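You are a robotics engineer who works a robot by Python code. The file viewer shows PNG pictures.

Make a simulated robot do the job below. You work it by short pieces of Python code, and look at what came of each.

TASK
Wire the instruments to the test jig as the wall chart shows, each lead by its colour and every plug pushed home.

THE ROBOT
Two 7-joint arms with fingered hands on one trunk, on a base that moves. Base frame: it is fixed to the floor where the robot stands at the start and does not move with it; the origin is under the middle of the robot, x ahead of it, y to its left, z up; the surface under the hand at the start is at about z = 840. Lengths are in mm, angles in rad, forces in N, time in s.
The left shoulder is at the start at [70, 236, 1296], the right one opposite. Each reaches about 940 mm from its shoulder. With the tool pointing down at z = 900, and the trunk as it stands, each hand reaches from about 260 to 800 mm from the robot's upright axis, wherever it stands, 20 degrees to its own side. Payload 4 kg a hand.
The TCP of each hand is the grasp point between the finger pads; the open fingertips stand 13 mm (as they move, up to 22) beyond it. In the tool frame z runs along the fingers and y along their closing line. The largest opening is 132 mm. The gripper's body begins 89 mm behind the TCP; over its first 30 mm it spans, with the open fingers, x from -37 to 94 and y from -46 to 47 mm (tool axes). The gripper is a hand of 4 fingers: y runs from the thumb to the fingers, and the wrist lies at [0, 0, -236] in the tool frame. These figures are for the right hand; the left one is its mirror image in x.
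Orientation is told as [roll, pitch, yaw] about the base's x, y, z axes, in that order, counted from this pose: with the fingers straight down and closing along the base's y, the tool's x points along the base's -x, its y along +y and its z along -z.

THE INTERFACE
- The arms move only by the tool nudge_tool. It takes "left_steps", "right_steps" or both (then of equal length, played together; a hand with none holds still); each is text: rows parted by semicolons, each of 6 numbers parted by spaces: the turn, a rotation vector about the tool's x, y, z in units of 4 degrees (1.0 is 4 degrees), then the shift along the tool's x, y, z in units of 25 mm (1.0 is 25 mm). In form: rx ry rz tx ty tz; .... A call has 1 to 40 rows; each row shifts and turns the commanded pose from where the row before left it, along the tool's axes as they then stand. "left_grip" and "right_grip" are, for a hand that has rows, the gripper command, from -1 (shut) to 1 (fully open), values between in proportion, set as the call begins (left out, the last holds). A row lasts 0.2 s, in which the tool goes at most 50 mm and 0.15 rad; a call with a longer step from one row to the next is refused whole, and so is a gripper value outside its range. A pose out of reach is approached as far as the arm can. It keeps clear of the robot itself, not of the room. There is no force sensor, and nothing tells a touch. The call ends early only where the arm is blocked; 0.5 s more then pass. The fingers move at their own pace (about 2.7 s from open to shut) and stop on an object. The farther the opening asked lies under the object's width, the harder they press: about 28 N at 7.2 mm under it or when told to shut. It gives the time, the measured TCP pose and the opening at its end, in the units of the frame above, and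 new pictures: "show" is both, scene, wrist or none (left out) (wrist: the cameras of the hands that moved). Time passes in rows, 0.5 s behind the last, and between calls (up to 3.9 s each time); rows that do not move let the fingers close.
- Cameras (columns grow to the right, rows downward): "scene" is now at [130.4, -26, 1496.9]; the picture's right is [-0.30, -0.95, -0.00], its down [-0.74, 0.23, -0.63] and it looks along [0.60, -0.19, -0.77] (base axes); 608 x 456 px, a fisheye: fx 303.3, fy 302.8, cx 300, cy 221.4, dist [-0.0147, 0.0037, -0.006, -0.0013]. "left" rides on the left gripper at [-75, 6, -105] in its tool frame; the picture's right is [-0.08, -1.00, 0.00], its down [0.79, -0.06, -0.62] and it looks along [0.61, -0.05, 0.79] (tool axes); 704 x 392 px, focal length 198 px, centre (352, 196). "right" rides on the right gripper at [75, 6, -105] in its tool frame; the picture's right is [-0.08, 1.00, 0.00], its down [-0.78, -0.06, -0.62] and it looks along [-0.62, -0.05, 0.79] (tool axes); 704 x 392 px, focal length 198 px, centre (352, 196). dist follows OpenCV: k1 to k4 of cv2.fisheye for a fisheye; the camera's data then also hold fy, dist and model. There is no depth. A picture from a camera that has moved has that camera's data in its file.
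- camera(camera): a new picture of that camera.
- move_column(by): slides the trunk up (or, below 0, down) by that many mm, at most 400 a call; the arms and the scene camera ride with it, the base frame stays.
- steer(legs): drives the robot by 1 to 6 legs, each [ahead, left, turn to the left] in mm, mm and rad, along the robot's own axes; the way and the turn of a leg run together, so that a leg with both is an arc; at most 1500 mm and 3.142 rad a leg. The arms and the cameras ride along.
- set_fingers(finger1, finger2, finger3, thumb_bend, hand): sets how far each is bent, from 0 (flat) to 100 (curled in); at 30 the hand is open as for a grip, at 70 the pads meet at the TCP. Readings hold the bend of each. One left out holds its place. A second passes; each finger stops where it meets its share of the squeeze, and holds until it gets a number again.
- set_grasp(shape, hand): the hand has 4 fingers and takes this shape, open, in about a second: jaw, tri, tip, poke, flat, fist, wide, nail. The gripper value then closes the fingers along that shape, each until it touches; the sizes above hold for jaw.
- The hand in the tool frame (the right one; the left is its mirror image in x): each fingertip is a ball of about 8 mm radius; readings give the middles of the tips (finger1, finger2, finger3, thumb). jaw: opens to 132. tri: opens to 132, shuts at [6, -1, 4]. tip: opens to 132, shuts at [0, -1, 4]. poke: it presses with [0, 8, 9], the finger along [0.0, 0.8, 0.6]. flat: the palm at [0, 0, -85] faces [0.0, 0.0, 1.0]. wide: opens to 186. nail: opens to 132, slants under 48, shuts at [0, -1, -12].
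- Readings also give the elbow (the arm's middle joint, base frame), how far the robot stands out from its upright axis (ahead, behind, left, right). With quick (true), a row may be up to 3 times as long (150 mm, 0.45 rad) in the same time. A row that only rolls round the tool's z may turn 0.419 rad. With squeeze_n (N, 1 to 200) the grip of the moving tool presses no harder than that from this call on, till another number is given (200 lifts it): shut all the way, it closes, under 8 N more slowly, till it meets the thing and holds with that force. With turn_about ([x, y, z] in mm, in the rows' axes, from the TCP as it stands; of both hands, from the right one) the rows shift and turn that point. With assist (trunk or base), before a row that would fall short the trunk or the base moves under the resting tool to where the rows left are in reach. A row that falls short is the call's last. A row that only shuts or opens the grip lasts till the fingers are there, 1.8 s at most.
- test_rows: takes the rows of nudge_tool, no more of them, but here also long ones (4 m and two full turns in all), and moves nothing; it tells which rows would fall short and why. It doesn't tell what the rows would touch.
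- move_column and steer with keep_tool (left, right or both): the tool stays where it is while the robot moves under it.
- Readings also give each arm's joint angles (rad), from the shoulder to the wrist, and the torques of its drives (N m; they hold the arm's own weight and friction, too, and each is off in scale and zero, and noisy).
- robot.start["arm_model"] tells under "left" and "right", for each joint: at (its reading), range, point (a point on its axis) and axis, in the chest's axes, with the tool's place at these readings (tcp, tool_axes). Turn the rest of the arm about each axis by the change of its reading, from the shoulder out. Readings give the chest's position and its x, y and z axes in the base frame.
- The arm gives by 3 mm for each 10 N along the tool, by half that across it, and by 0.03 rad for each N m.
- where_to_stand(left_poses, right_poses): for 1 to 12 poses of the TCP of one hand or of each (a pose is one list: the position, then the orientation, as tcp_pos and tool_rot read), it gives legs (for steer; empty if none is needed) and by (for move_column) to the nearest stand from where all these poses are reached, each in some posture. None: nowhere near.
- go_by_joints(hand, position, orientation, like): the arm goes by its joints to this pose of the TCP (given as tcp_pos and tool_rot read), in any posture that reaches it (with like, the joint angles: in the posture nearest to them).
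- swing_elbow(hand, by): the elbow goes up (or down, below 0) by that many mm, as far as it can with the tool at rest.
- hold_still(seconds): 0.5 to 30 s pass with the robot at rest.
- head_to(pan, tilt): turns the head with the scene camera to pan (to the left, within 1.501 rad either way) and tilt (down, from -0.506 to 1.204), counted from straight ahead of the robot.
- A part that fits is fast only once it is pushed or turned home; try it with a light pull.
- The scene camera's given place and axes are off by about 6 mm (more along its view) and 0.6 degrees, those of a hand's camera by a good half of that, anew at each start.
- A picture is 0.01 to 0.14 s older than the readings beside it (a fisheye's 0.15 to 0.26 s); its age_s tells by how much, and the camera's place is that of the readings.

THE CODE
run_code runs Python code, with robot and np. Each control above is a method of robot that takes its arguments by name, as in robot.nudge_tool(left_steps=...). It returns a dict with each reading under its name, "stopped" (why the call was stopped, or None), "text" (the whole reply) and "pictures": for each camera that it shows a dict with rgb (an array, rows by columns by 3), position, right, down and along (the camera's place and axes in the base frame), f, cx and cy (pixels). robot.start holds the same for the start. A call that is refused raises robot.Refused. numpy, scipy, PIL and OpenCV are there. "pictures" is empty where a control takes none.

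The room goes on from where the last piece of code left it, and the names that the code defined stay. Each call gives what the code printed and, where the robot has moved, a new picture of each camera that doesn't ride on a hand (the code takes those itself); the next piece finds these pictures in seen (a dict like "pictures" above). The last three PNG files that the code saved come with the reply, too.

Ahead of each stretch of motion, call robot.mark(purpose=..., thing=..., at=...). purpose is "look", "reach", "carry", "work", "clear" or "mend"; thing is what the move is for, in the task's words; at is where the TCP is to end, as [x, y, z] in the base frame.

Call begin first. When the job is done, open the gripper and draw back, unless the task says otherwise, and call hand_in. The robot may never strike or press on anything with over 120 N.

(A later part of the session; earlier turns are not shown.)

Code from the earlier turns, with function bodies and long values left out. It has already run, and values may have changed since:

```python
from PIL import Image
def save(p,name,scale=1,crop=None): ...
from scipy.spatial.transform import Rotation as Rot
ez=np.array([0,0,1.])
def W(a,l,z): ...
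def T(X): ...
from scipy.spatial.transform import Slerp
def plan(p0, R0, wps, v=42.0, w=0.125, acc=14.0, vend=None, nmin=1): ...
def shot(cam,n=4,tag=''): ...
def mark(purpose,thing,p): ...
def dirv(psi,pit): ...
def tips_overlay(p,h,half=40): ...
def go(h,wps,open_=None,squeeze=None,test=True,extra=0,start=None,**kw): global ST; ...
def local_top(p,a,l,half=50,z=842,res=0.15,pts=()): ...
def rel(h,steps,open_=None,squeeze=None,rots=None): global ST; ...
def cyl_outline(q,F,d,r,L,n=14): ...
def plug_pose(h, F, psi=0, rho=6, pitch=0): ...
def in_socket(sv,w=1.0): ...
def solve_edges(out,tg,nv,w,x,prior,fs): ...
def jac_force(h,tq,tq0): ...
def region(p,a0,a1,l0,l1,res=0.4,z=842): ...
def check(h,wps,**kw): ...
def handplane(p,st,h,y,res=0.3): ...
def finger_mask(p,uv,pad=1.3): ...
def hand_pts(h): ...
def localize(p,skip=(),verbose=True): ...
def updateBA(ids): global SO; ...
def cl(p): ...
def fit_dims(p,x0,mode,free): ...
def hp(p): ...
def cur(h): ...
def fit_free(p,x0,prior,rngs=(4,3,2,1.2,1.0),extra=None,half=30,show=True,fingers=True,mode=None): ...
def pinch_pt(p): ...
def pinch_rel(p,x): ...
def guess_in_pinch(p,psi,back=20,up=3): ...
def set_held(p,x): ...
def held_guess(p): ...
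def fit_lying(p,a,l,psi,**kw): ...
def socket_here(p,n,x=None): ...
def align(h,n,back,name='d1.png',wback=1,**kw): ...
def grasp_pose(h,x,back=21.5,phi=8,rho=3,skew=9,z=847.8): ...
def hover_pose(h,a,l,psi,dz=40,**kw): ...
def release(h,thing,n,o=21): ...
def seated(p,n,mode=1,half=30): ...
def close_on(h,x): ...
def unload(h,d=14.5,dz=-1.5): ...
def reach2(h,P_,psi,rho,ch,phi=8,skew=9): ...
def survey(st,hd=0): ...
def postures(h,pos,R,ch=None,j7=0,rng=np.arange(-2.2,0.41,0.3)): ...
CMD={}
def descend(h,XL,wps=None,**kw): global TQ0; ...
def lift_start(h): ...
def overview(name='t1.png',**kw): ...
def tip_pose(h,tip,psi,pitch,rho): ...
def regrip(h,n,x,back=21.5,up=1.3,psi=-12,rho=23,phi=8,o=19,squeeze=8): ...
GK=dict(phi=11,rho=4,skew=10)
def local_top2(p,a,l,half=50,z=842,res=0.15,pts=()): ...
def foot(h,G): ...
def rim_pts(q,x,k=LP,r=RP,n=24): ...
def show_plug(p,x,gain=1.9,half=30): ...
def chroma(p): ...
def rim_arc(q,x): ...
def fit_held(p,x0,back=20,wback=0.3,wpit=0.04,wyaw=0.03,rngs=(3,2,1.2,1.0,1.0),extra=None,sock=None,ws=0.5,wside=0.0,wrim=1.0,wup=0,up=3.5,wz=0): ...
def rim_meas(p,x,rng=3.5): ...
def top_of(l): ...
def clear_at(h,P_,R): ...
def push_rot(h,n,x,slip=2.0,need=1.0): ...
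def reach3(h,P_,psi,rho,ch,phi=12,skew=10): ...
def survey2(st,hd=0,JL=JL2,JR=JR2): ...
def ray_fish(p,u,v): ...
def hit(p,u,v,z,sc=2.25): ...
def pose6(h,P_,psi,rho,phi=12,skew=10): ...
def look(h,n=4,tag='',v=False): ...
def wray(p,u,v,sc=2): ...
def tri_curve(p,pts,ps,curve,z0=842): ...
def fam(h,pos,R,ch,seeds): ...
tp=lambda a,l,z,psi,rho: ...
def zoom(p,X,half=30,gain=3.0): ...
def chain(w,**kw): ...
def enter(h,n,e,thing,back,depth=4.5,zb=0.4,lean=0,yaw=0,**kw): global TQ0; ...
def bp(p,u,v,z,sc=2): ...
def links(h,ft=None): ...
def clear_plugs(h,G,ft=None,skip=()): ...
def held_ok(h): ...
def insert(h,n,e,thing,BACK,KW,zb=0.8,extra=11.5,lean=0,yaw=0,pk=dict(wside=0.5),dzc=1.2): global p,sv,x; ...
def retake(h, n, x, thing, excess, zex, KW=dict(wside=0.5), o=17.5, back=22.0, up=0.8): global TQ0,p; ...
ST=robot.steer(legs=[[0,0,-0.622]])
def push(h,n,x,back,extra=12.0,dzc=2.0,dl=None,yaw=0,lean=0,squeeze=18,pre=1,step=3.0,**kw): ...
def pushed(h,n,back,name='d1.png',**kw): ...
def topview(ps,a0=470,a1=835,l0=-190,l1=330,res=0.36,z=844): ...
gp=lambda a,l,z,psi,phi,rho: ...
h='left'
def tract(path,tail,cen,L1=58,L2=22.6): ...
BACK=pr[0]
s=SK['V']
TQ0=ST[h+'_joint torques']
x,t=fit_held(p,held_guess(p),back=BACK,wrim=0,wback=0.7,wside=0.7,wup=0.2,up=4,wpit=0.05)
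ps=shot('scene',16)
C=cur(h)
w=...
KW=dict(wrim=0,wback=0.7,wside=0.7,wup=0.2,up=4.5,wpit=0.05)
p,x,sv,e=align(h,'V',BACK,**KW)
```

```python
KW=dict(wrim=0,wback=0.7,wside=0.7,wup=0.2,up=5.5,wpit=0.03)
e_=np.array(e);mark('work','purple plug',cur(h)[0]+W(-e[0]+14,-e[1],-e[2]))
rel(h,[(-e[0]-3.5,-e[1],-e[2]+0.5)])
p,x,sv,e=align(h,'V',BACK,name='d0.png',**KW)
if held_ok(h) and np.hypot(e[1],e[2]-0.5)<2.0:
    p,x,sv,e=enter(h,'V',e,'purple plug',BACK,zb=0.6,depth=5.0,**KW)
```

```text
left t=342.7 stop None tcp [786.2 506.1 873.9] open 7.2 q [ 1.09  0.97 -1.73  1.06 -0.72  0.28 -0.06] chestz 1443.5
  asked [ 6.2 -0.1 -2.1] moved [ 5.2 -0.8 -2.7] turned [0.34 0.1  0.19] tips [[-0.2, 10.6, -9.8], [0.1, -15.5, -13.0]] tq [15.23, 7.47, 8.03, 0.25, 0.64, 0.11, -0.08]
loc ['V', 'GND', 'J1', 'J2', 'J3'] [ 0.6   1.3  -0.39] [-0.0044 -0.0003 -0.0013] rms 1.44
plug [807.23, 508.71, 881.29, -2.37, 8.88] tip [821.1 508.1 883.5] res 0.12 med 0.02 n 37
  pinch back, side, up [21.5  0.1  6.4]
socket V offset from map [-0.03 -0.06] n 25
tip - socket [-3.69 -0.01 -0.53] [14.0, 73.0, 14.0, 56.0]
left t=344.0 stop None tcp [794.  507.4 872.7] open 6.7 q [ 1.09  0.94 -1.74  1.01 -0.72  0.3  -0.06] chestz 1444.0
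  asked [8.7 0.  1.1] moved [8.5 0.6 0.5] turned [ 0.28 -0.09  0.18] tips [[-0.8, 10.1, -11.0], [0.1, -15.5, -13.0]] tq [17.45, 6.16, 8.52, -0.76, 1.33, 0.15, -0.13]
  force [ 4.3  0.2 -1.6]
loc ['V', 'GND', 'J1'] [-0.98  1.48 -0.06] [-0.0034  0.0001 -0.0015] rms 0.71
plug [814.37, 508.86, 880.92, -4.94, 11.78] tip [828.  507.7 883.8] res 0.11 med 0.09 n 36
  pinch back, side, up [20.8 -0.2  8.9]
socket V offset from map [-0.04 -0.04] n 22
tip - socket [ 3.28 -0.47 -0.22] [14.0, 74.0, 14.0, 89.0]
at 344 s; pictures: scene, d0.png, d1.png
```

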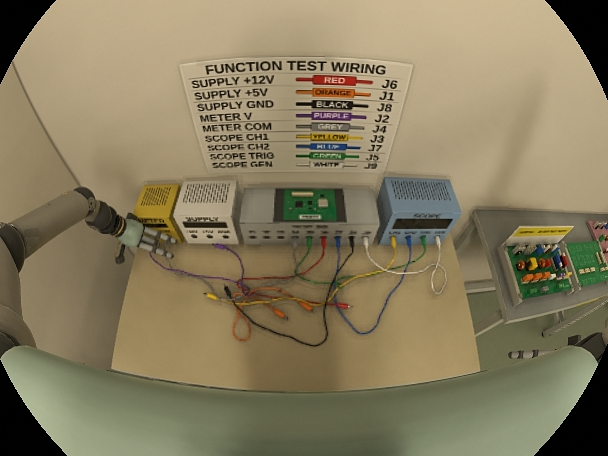

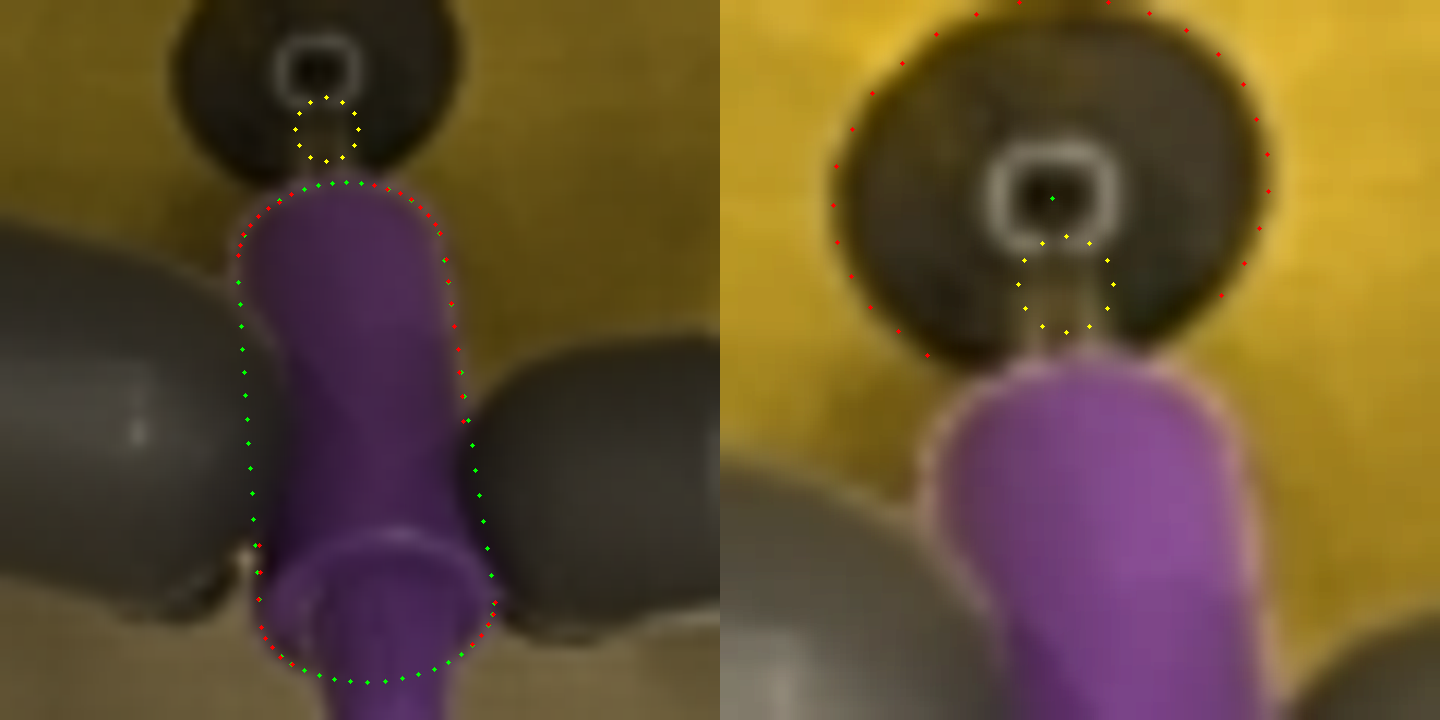

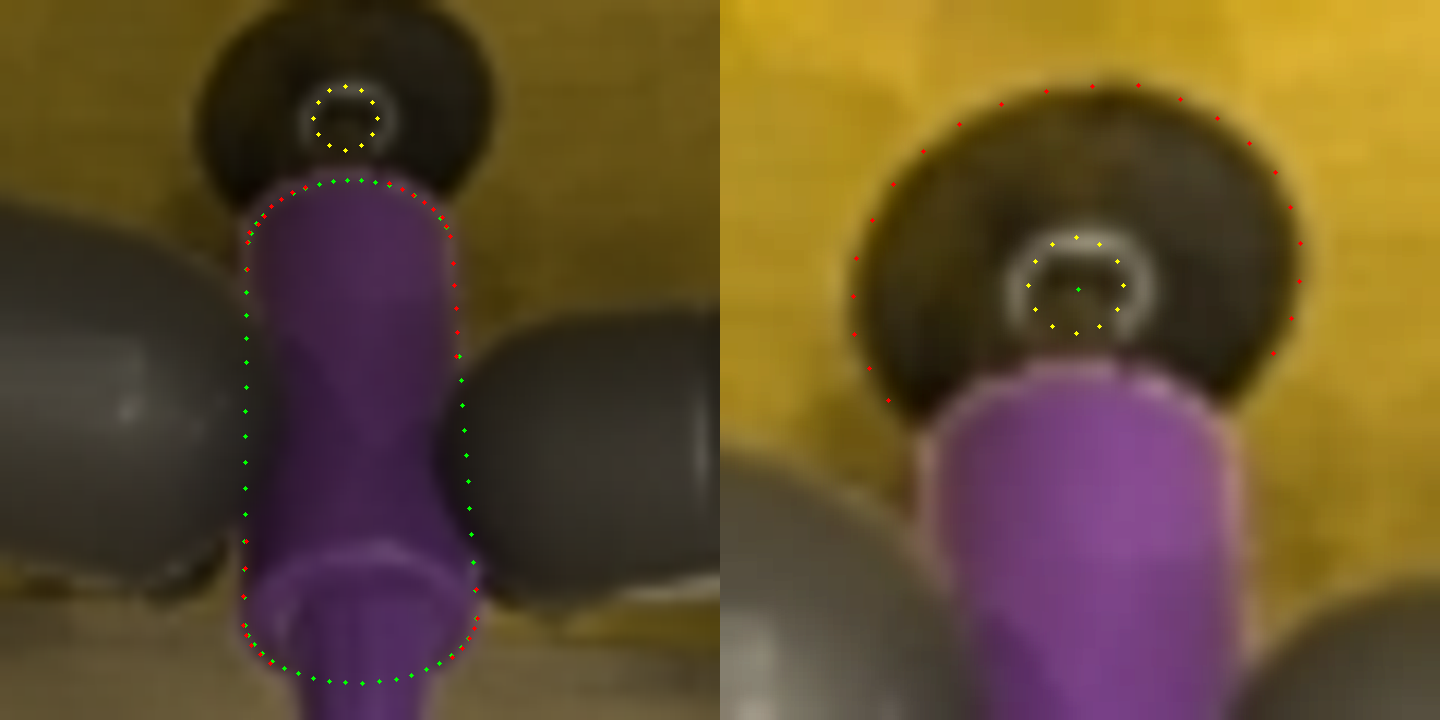

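```python
rel(h,[(0.6,0,1.6),(0.8,0,1.7),(1.2,0,1.5)])
print('  force',jac_force(h,ST[h+'_joint torques'],TQ0)[0],held_ok(h))
p,x=pushed(h,'V',BACK,wside=0.5)
```

```text
left t=345.1 stop None tcp [795.8 507.4 877.2] open 6.1 q [ 1.1   0.94 -1.74  1.01 -0.74  0.3  -0.06] chestz 1444.0
  asked [2.6 0.  4.8] moved [ 1.3 -0.4  4.3] turned [0.23 0.23 0.22] tips [[-0.8, 10.1, -11.0], [-0.6, -15.4, -12.7]] tq [18.6, 5.17, 10.24, 0.04, 2.11, 0.29, -0.15]
  force [ 6.  -1.2 -0.5] True
loc ['V', 'GND', 'J1', 'J2', 'J3'] [ 0.37  1.44 -0.22] [-0.0031 -0.0003 -0.0011] rms 1.62
socket V offset from map [-0.01 -0.08] n 19
plug [814.56, 509.34, 882.98, -6.52, 5.73] tip [828.4 507.8 884.4] res 0.18 med 0.13 n 36
  pinch back, side, up [20.  -0.1  8.6]
GAP 10.2 [24.0, 74.0, 25.0, 56.0]
at 345 s; pictures: scene, d1.png
```

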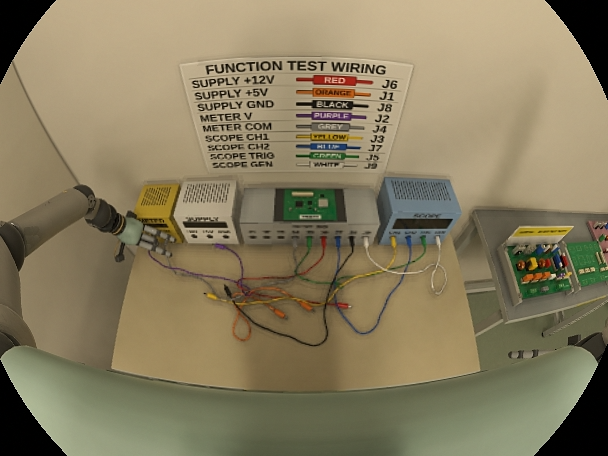

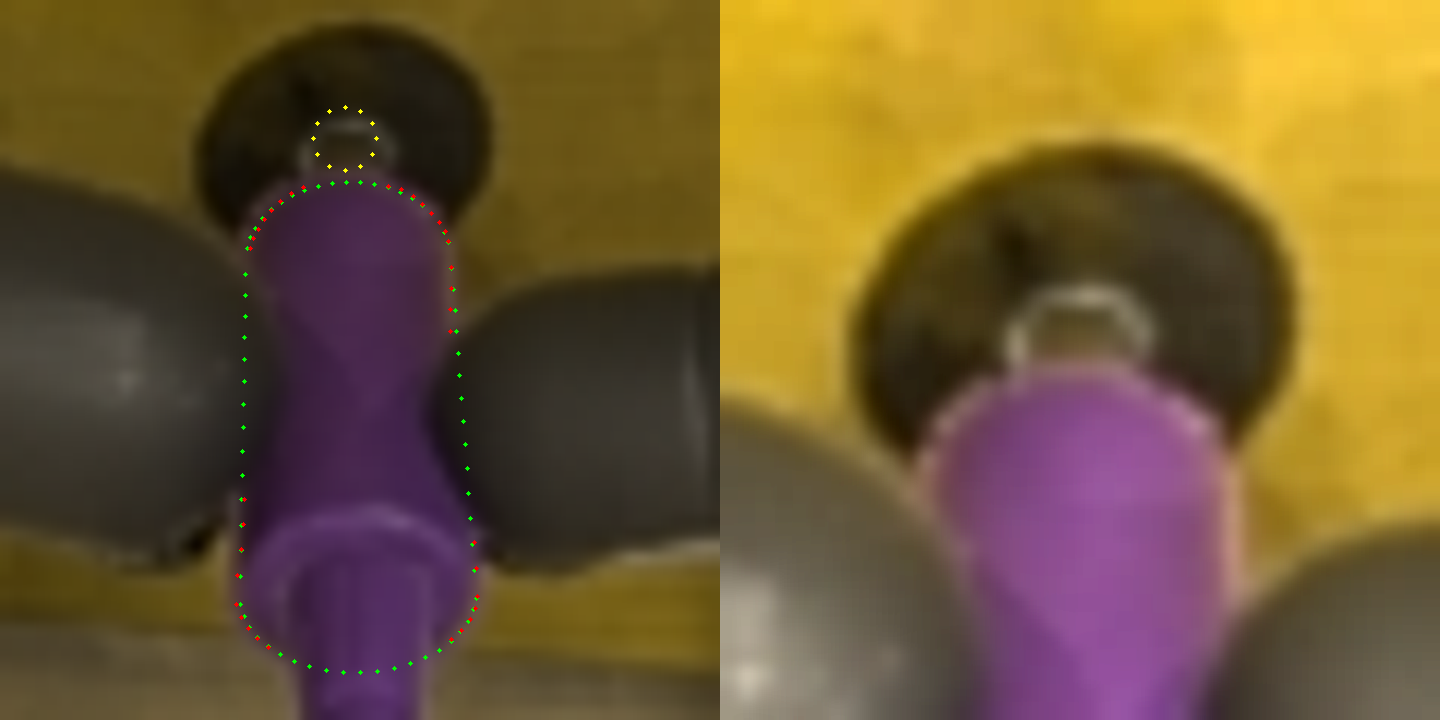

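```python
rel(h,[(0.5,-1.2,0.9),(1.5,-1.0,0.7),(2,0,0),(2,0,0)],squeeze=9)
print('  force',jac_force(h,ST[h+'_joint torques'],TQ0)[0],held_ok(h))
p,x=pushed(h,'V',BACK,wside=0.5)
```

```text
left t=346.2 stop None tcp [800.4 506.2 879.1] open 5.5 q [ 1.11  0.93 -1.74  0.99 -0.75  0.3  -0.06] chestz 1444.0
  asked [ 6.  -2.2  1.6] moved [ 4.9 -2.9  1.6] turned [ 0.19 -0.02  0.1 ] tips [[-0.8, 10.1, -11.0], [-0.6, -15.4, -12.7]] tq [20.15, 4.27, 10.71, -0.2, 2.61, 0.29, -0.22]
  force [ 8.4 -1.5 -0.7] True
loc ['V', 'GND', 'J1', 'J2', 'J3'] [ 0.21  1.55 -0.23] [-0.0033 -0.0002 -0.0017] rms 1.44
socket V offset from map [-0.03 -0.07] n 15
plug [817.79, 508.66, 883.83, -4.06, 1.65] tip [831.7 507.7 884.2] res 0.15 med 0.10 n 33
  pinch back, side, up [18.5 -0.2  7.8]
GAP 7.0 [24.0, 74.0, 27.0, 57.0]
at 346 s; pictures: scene, d1.png
```

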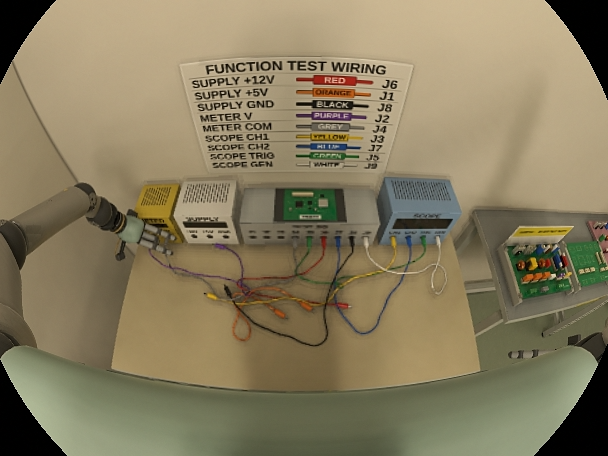

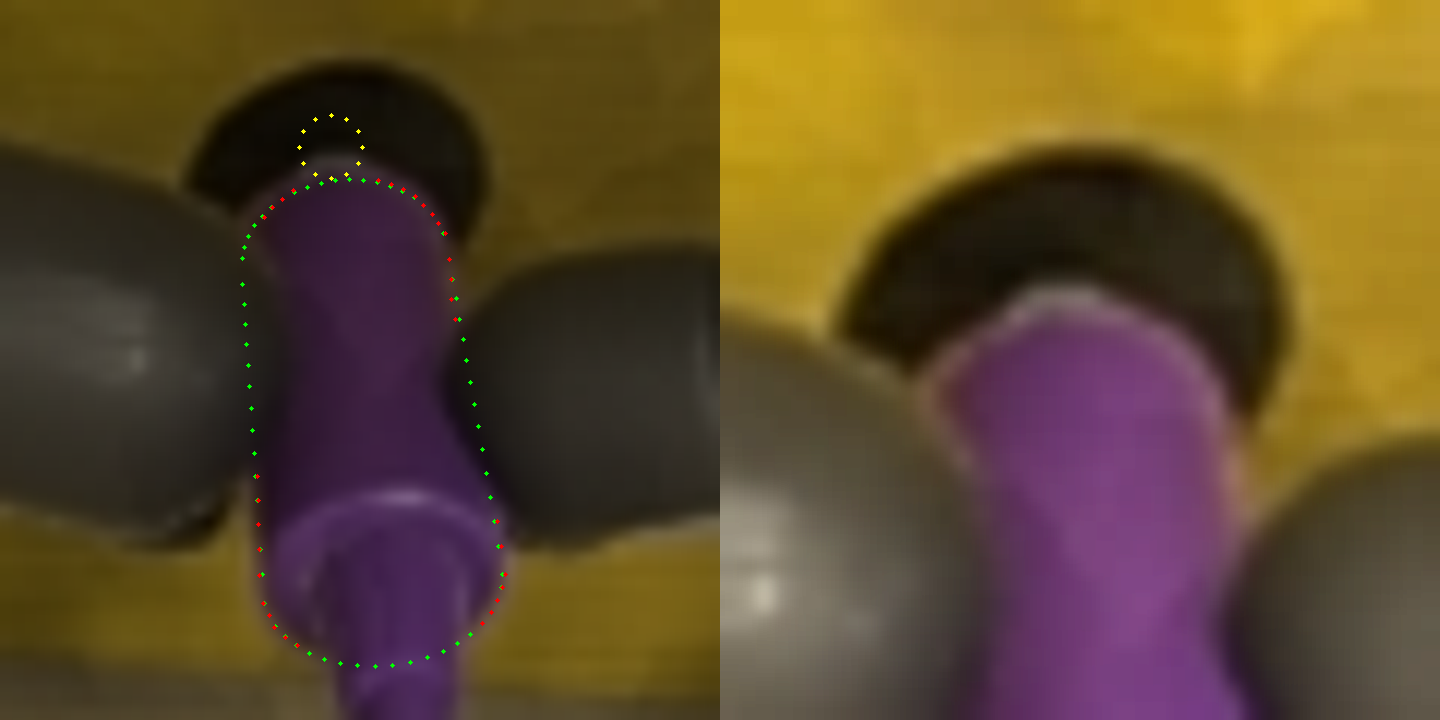

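```python
p,x=retake(h,'V',x,'purple plug',excess=3.0,zex=0.7)
print(pinch_rel(p,x),clear_plugs(h,cur(h),ST[h+'_fingertips']),clear_at(h,*cur(h))[:3])
```

```text
left t=347.3 stop None tcp [797.1 505.  874.1] open 15.6 q [ 1.11  0.93 -1.77  1.   -0.7   0.31 -0.04] chestz 1444.3
  asked [-6.5  0.  -7.7] moved [-3.  -3.5 -6.8] turned [ 0.04 -0.13 -0.15] tips [[0.1, 16.2, -10.5], [-0.2, -21.1, -11.9]] tq [15.2, 6.7, 7.67, -0.17, 0.68, 0.27, -0.08]
loc ['V', 'GND', 'J1', 'J2', 'J3'] [-0.58  1.61  0.19] [-0.0016 -0.0001 -0.0011] rms 0.97
socket V offset from map [-0.01 -0.01] n 21
plug [816.08, 507.8, 884.45, 0.0, 0.5] tip [830.1 507.8 884.6] res 0.13 med 0.06 n 54
  pinch back, side, up [20.3 -1.8 -0.2]
left t=348.4 stop None tcp [794.9 503.4 873.7] open 17.2 q [ 1.11  0.94 -1.77  1.02 -0.7   0.3  -0.04] chestz 1444.4
  asked [-1.7 -1.5  1.4] moved [-2.4 -1.1  0.7] turned [ 0.19 -0.01  0.07] tips [[0.1, 17.0, -9.7], [-0.6, -18.4, -12.0]] tq [15.87, 6.12, 7.53, -0.25, 0.6, 0.33, -0.11]
left t=349.9 stop None tcp [795.2 503.4 873.4] open 8.6 q [ 1.11  0.94 -1.77  1.02 -0.7   0.3  -0.04] chestz 1444.4
  asked [0. 0. 0.] moved [ 0.3 -0.1 -0.3] turned [-0.02  0.04  0.03] tips [[0.3, 10.5, -11.1], [-0.1, -15.3, -13.5]] tq [15.25, 6.22, 7.78, -0.21, 0.62, 0.33, -0.12]
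loc ['V', 'GND', 'J1', 'J2', 'J3'] [0.01 0.75 0.52] [-0.0034 -0.0006 -0.0005] rms 1.77
socket V offset from map [-0.01 -0.04] n 20
plug [817.25, 507.84, 884.34, -0.39, 0.37] tip [831.2 507.7 884.4] res 0.22 med 0.09 n 33
  pinch back, side, up [23.7 -0.7  1.8]
  lean 1.0 yaw -0.0 clear [(np.float64(2.1), 10), (np.float64(4.9), 14), (np.float64(5.3), 13)]
left t=352.1 stop None tcp [804.9 506.1 873. ] open 8.1 q [ 1.12  0.88 -1.78  0.92 -0.73  0.34 -0.05] chestz 1446.1
  asked [19.5 -0.1  1.3] moved [ 9.3  0.7 -1.6] turned [0.3 0.5 0.3] tips [[0.3, 10.5, -11.1], [-0.2, -13.2, -14.5]] tq [25.69, 2.69, 13.98, -2.6, 5.98, -0.71, -0.2]
  force [19.6  1.  -2.1] torque [-0.27  1.27 -0.67]
loc ['V', 'P5', 'GND', 'J1', 'J2', 'J3'] [-0.78  1.21  0.73] [-0.0025 -0.0004 -0.001 ] rms 0.96
socket V offset from map [-0.    0.08] n 15
plug [824.58, 508.02, 884.26, -0.03, 2.54] tip [838.6 508.  884.9] res 0.18 med 0.11 n 30
  pinch back, side, up [22.7 -1.1  2.8]
GAP 0.2 [26.0, 73.0, 16.0, 91.0]
[22.69703333 -1.05429004  2.84683658] [('COM', np.float64(8.5), 1)] [(np.float64(0.8472741052842139), 10), (np.float64(6.279101598894158), 14), (np.float64(7.190822485831973), 13)]
at 352 s; pictures: scene, d0.png, d1.png
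```

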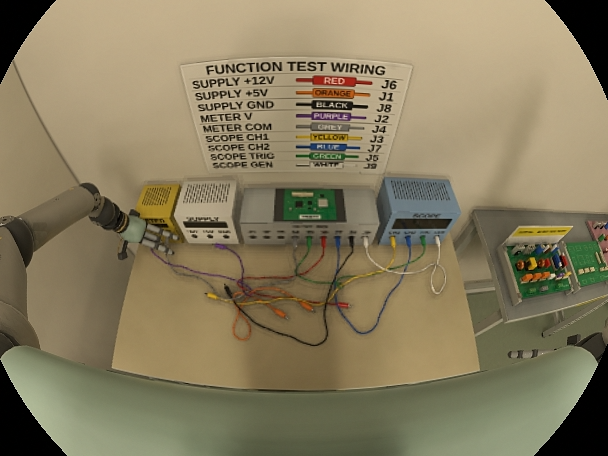

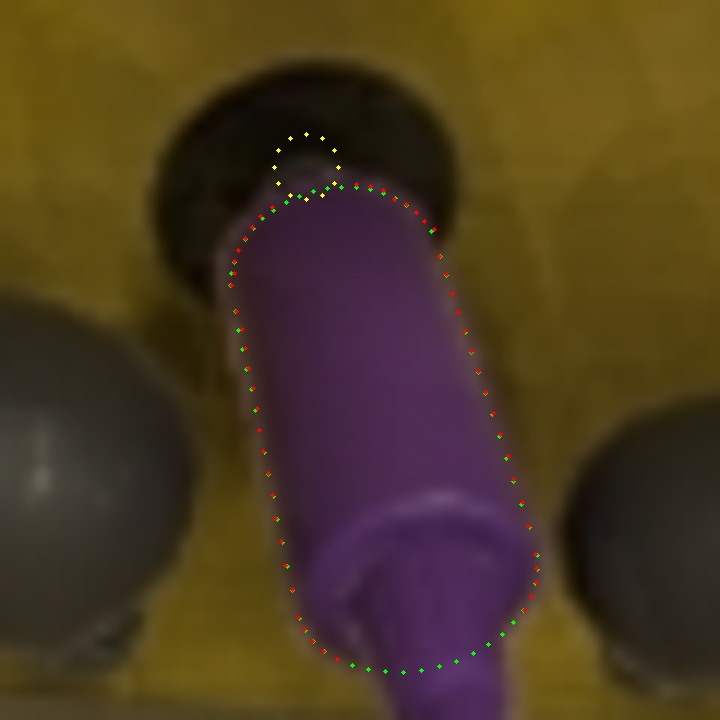

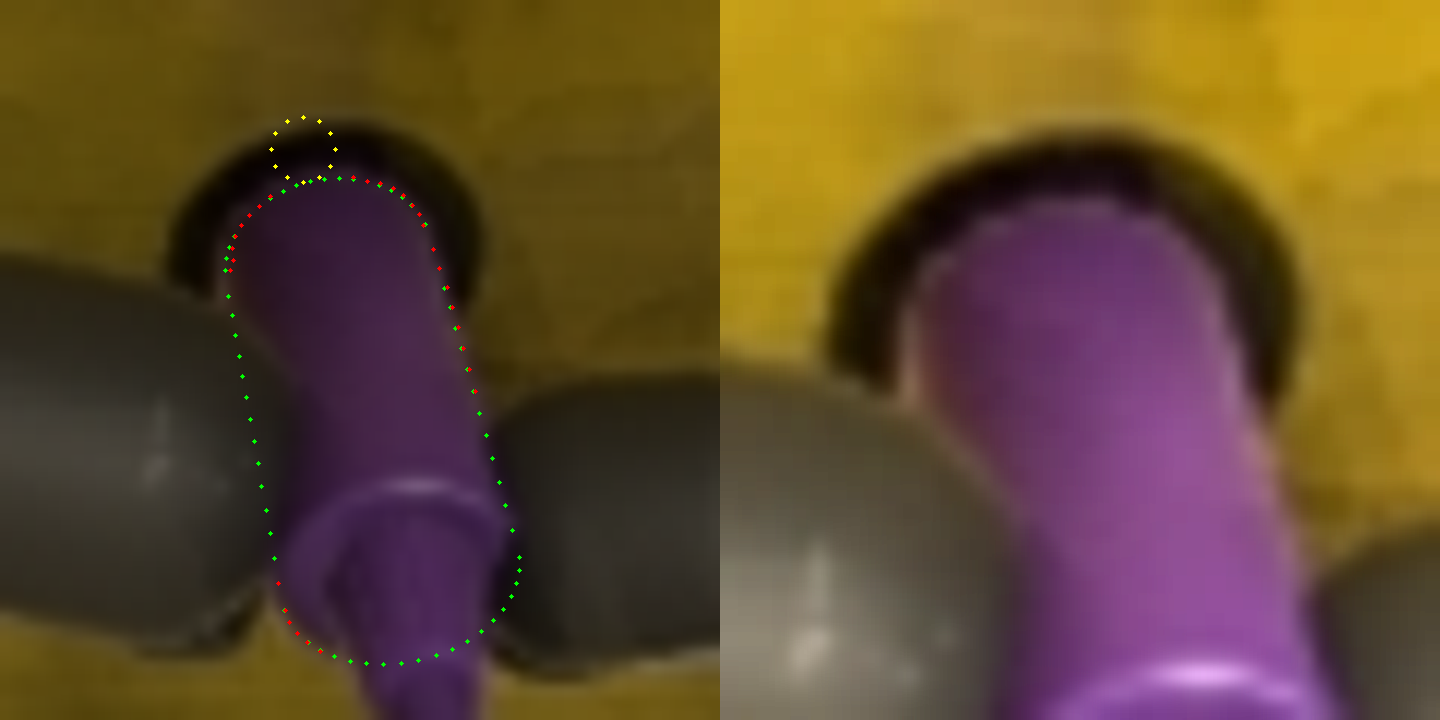

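```python
mark('work','purple plug',cur(h)[0]+W(-2,0,0))
unload(h,d=13,dz=-1.5)
p,x=pushed(h,'V',23,wside=0.5)
```

```text
left t=352.8 stop None tcp [803.2 505.5 873.4] open 7.9 q [ 1.11  0.91 -1.77  0.98 -0.71  0.32 -0.05] chestz 1444.7
  asked [-13.    0.   -1.5] moved [-0.7 -1.8  0.1] turned [ 0.04 -0.39 -0.01] tips [[0.3, 10.5, -11.1], [-0.2, -13.2, -14.5]] tq [17.22, 5.73, 8.88, 0.33, 1.29, 0.31, -0.12]
  force [ 1.2 -0.8  2.3]
loc ['V', 'GND', 'J1', 'J2', 'J3'] [-0.33  1.87  0.12] [-0.0023 -0.0001 -0.0015] rms 1.24
socket V offset from map [ 0.05 -0.05] n 16
plug [824.6, 508.02, 884.16, 0.44, 2.37] tip [838.6 508.1 884.7] res 0.16 med 0.10 n 30
  pinch back, side, up [23.8 -0.9  3.2]
GAP 0.1 [26.0, 73.0, 16.0, 91.0]
at 353 s; pictures: scene, d1.png
```

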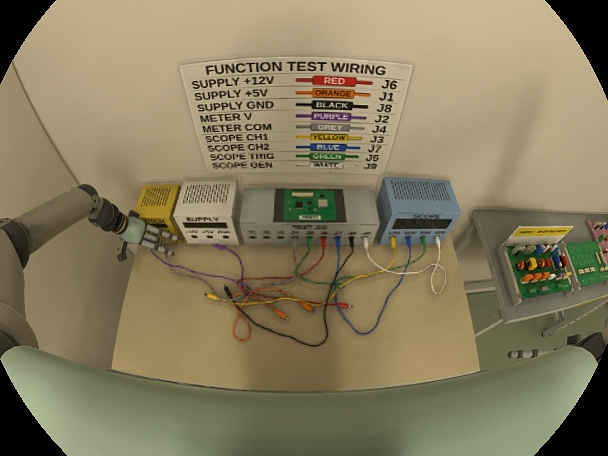

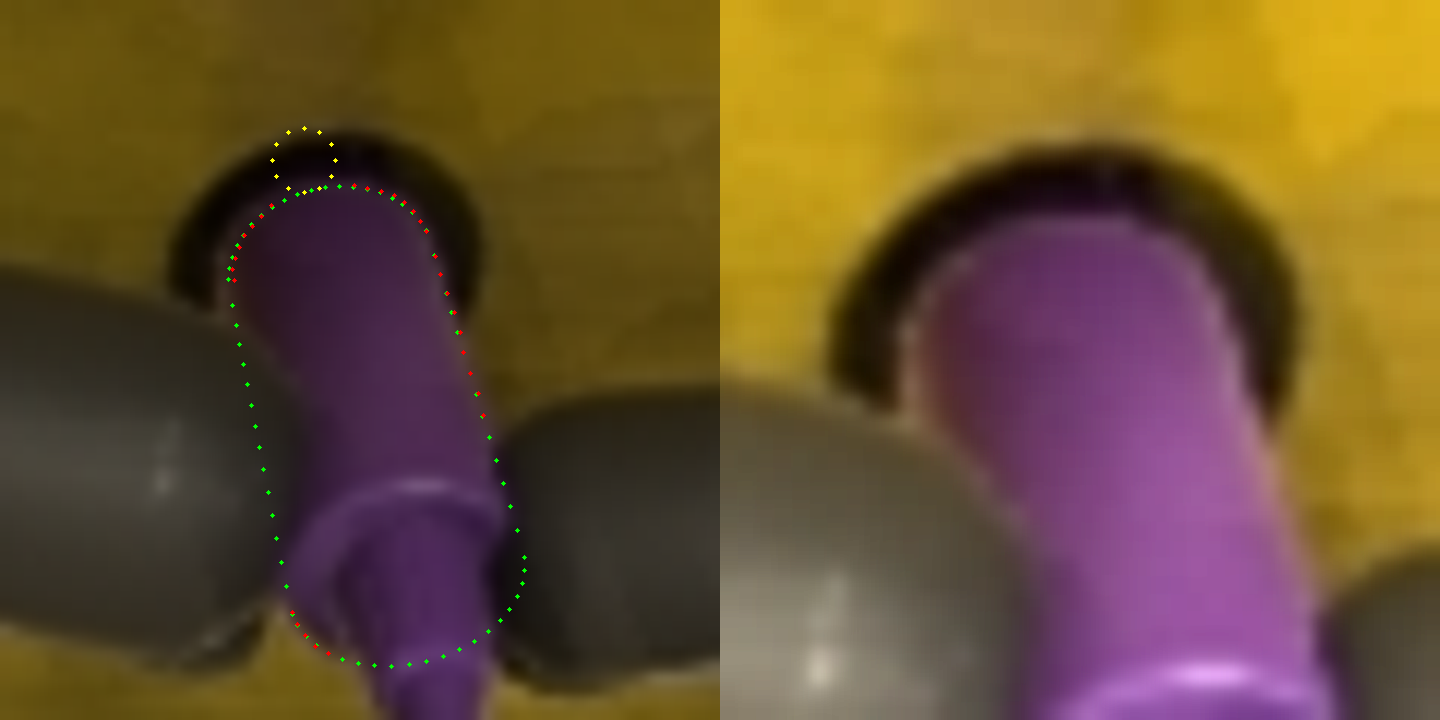

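```python
ps=shot('scene',32);Image.fromarray(topview(ps,a0=490,a1=835,l0=-130,l1=400,res=0.36)).save('t1.png')
save(p,'w.png',2)
```

```text
at 353 s; pictures: t1.png, w.png
```

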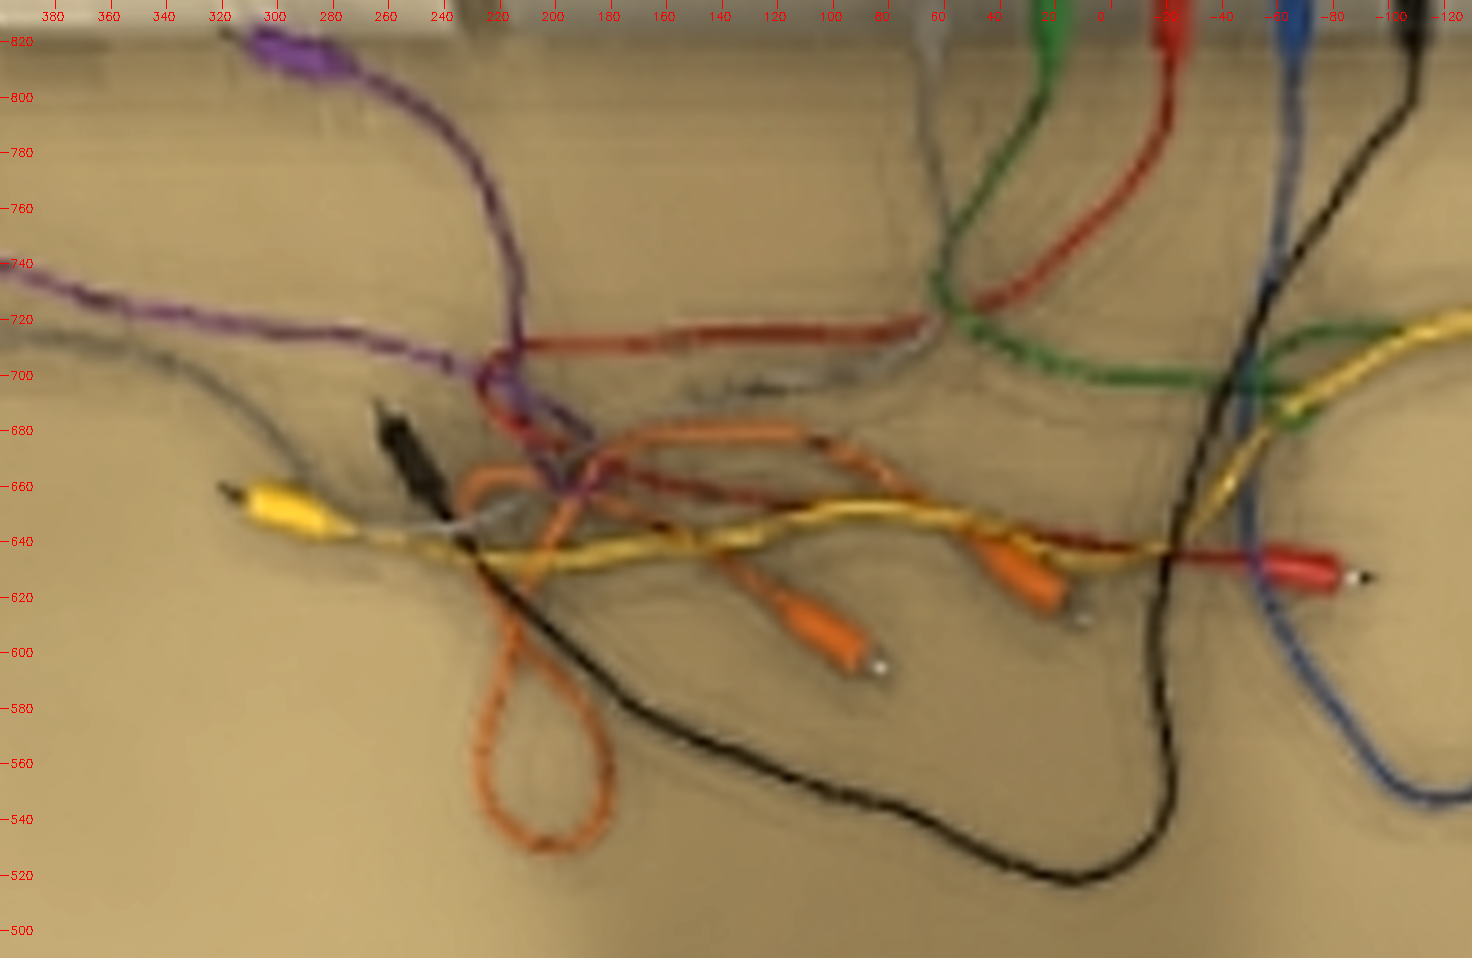

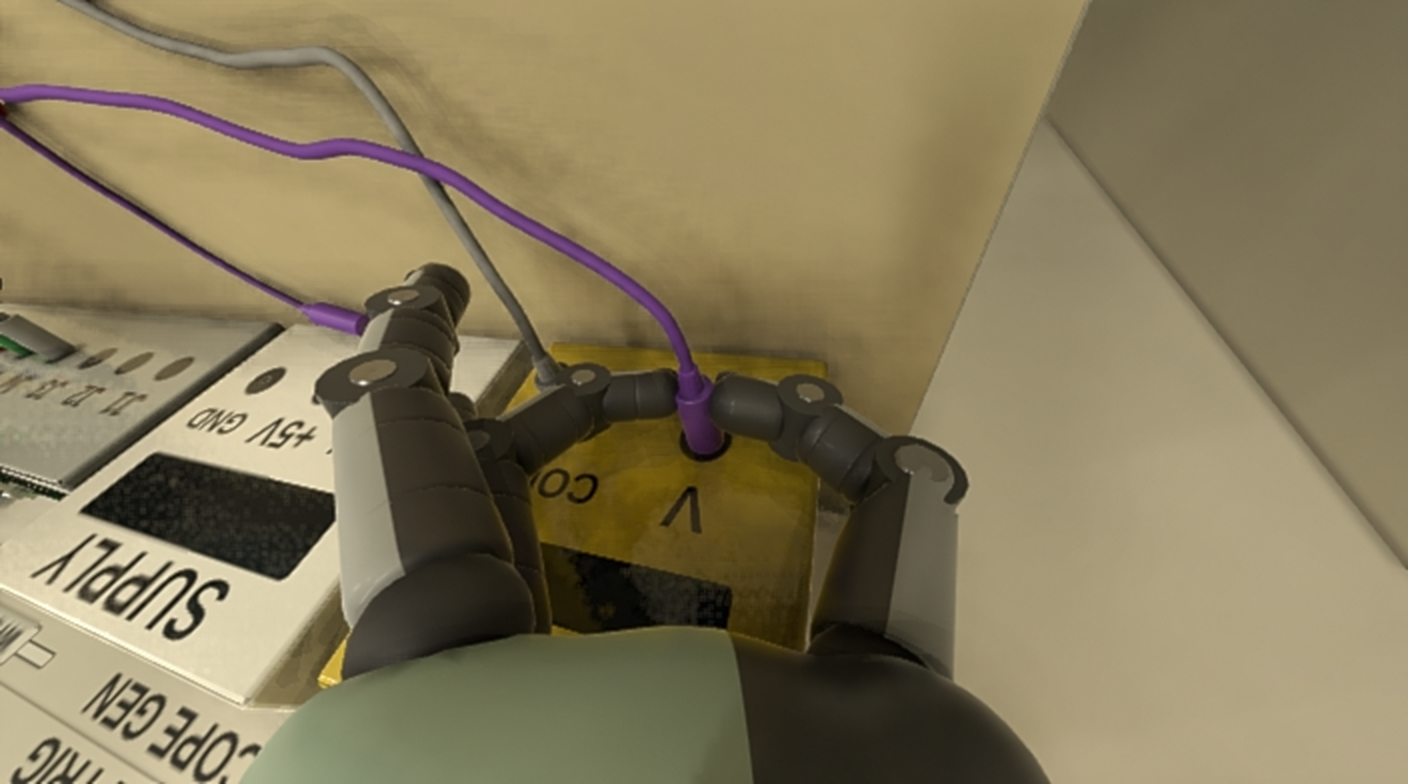

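```python
release(h,'purple plug','V')
P_,R=cur(h)
Hh=hover_pose(h,650,294,76,dz=48,**GK)
sl=Slerp([0,1],Rot.from_matrix([R,Hh[1]]))
w=[(P_+W(-14,3,26),R),(W(735,440,925),sl(0.3).as_matrix()),(W(665,330,905),sl(0.85).as_matrix()),Hh];check(h,w)
print([clear_plugs(h,Q) for Q in plan(P_,R,w)][:6])
mark('reach','yellow plug',Hh[0]-48*ez)
go(h,w)
p=look(h,v=True);save(p,'w.png',2)
Image.fromarray(local_top2(p,665,270,75,845,0.17)).save('l.png')
```

```text
left t=354.7 stop None tcp [803.3 505.2 874.4] open 21.4 q [ 1.11  0.91 -1.77  0.98 -0.71  0.32 -0.05] chestz 1444.7
  asked [0. 0. 0.] moved [-0.6 -2.4 -0.1] turned [ 0.15 -0.19 -0.11] tips [[-0.1, 17.8, -10.8], [-0.1, -20.5, -11.8]] tq [15.85, 6.77, 7.63, -0.02, 0.64, 0.22, -0.07]
  clearance panel 7.6 (0, 10) of 15 bench 36.2
[[('COM', np.float64(12.6), 1), ('V', np.float64(3.7), 2)], [('V', np.float64(17.0), 2)], [], [], [], []]
left t=358.4 stop None tcp [649.5 287.9 885.7] open 21.3 q [ 0.96  0.74 -1.61  1.81 -1.27 -0.73  2.17] chestz 1445.8
  rows 15 err [0.5 0.  0.7] [-0.0023  0.0047 -0.0015] tips [[-0.1, 17.8, -10.8], [-0.1, -20.5, -11.8]]
loc ['J1'] [ 0.13 -0.88  0.32] [-0.0005 -0.0005 -0.0011] rms 0.04
at 358 s; pictures: scene, w.png, l.png
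```

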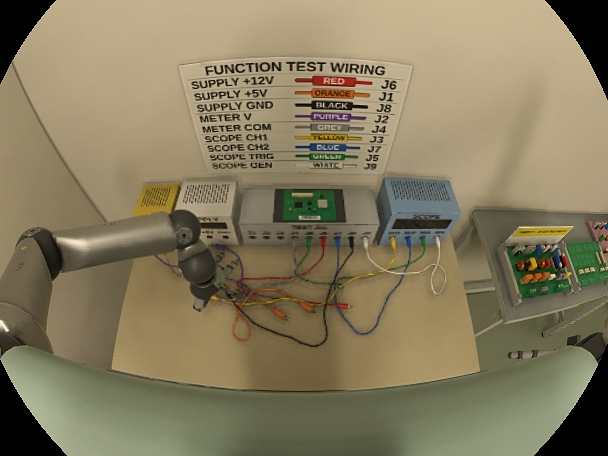

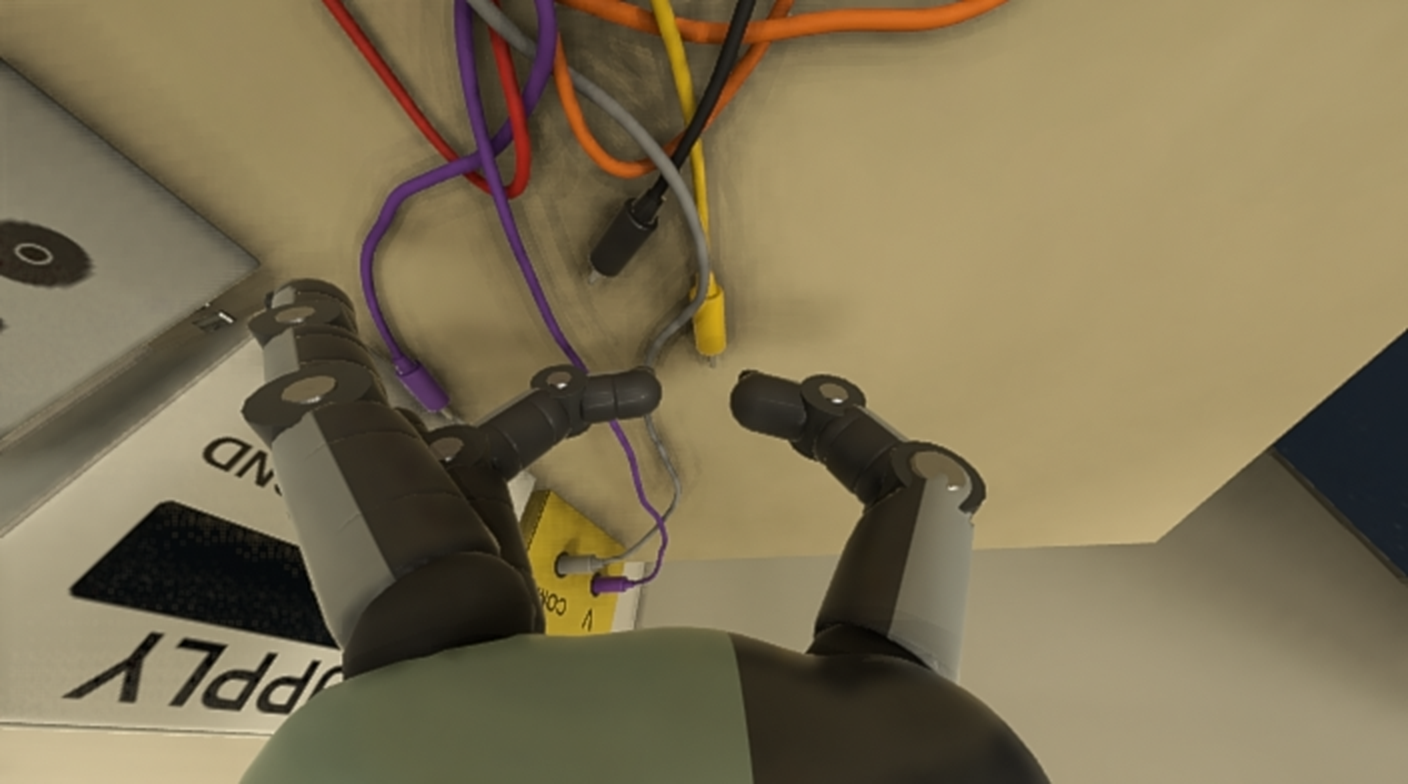

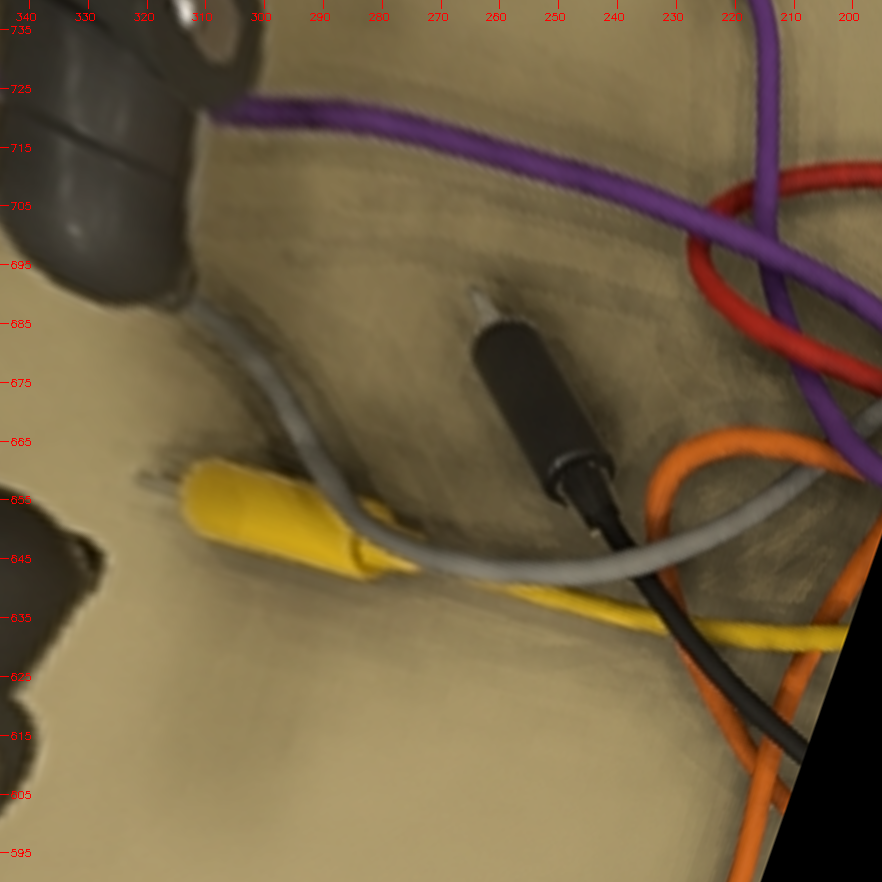

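```python
XL,t=fit_lying(p,652,296,77);Image.fromarray(t).save('d0.png')
G=grasp_pose(h,XL,back=21.5,phi=11,rho=4,skew=10)
G0=(G[0]+30*dirv(XL[3],0),G[1])
pts=foot(h,G0);print();pts2=foot(h,G)
Image.fromarray(local_top2(p,690,275,85,845,0.19,pts=pts+pts2)).save('l.png')
print(T(p['position']))
```

```text
plug [654.59, 307.13, 846.2, 75.22, -0.0] tip [658.2 320.7 846.2] res 0.25 med 0.04 n 52
0 [740.7 250.6 850. ] under 1.5
1 [673.1 306.7 847.5] under -1.0
2 [757.9 292.5 858. ] under 9.5
3 [638.3 322.6 845.8] under -2.7
6 [729.1 253.1 862.2] under 12.2
13 [618.1 331.5 846.2] under -3.8
15 [692.3 296.8 853.9] under 5.4

0 [733.1 221.6 850. ] under 1.5
1 [665.4 277.7 847.5] under -1.0
2 [750.3 263.5 858. ] under 9.5
3 [630.6 293.6 845.8] under -2.7
6 [721.5 224.1 862.2] under 12.2
13 [610.4 302.5 846.2] under -3.8
15 [684.7 267.8 853.9] under 5.4
[611.68809439 202.71935079 974.1       ]
at 358 s; pictures: d0.png, l.png
```

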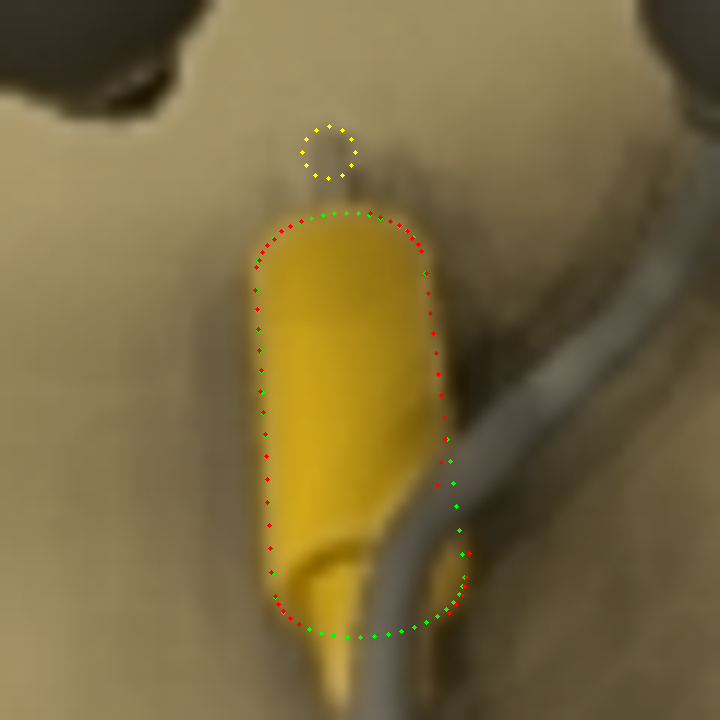

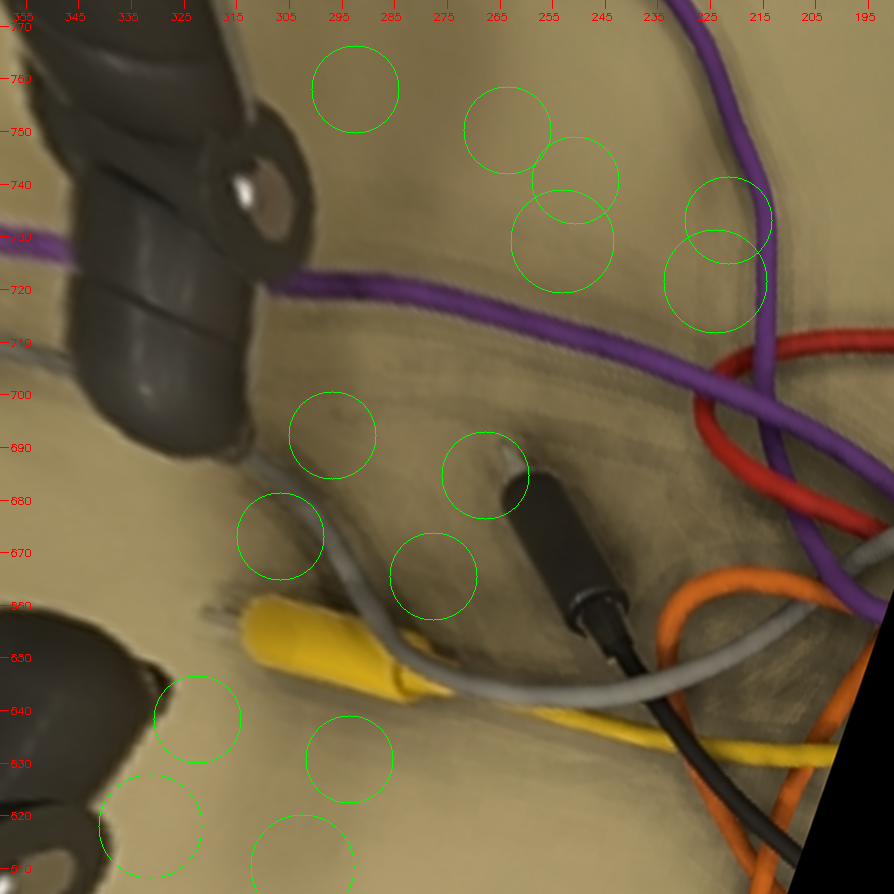

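```python
d=dirv(XL[3],0);lf=np.cross(ez,d)
G=grasp_pose(h,XL,back=21.5,phi=11,rho=4,skew=10,z=848.2)
w=[(G[0]+38*d+16*ez+1.0*lf,G[1]),(G[0]+37*d+2.5*ez+1.5*lf,G[1]),(G[0]+26*d+1.0*ez+1.5*lf,G[1]),(G[0]+1.0*lf,G[1])];check(h,w)
TQ0=ST[h+'_joint torques']
mark('reach','yellow plug',G[0])
go(h,w,v=13,acc=7);CMD[h]=G
print('force',jac_force(h,ST[h+'_joint torques'],TQ0)[0])
p=look(h,v=True);save(p,'w.png',2)
x,t=fit_lying(p,651,294,75);print('pinch',pinch_rel(p,x));Image.fromarray(t).save('d0.png')
```

```text
clearance panel 58.0 (2, 2) of 5 bench -3.4
left t=360.8 stop None tcp [650.7 290.6 838.2] open 21.3 q [ 0.9   0.71 -1.64  1.69 -1.1  -0.76  2.01] chestz 1444.9
  rows 10 err [1.3 2.7 1.6] [ 0.0028 -0.0019  0.0027] tips [[-0.1, 17.8, -10.8], [0.7, -21.1, -12.9]]
force [-0.7 -4.  -7.4]
loc ['GND'] [ 0.67 -1.72  0.54] [-0.0001 -0.0008 -0.0019] rms 0.06
plug [654.81, 306.85, 846.2, 75.05, -0.0] tip [658.4 320.4 846.2] res 0.11 med 0.10 n 54
pinch [19.8354506   0.18763171  4.41706557]
at 361 s; pictures: scene, w.png, d0.png
```

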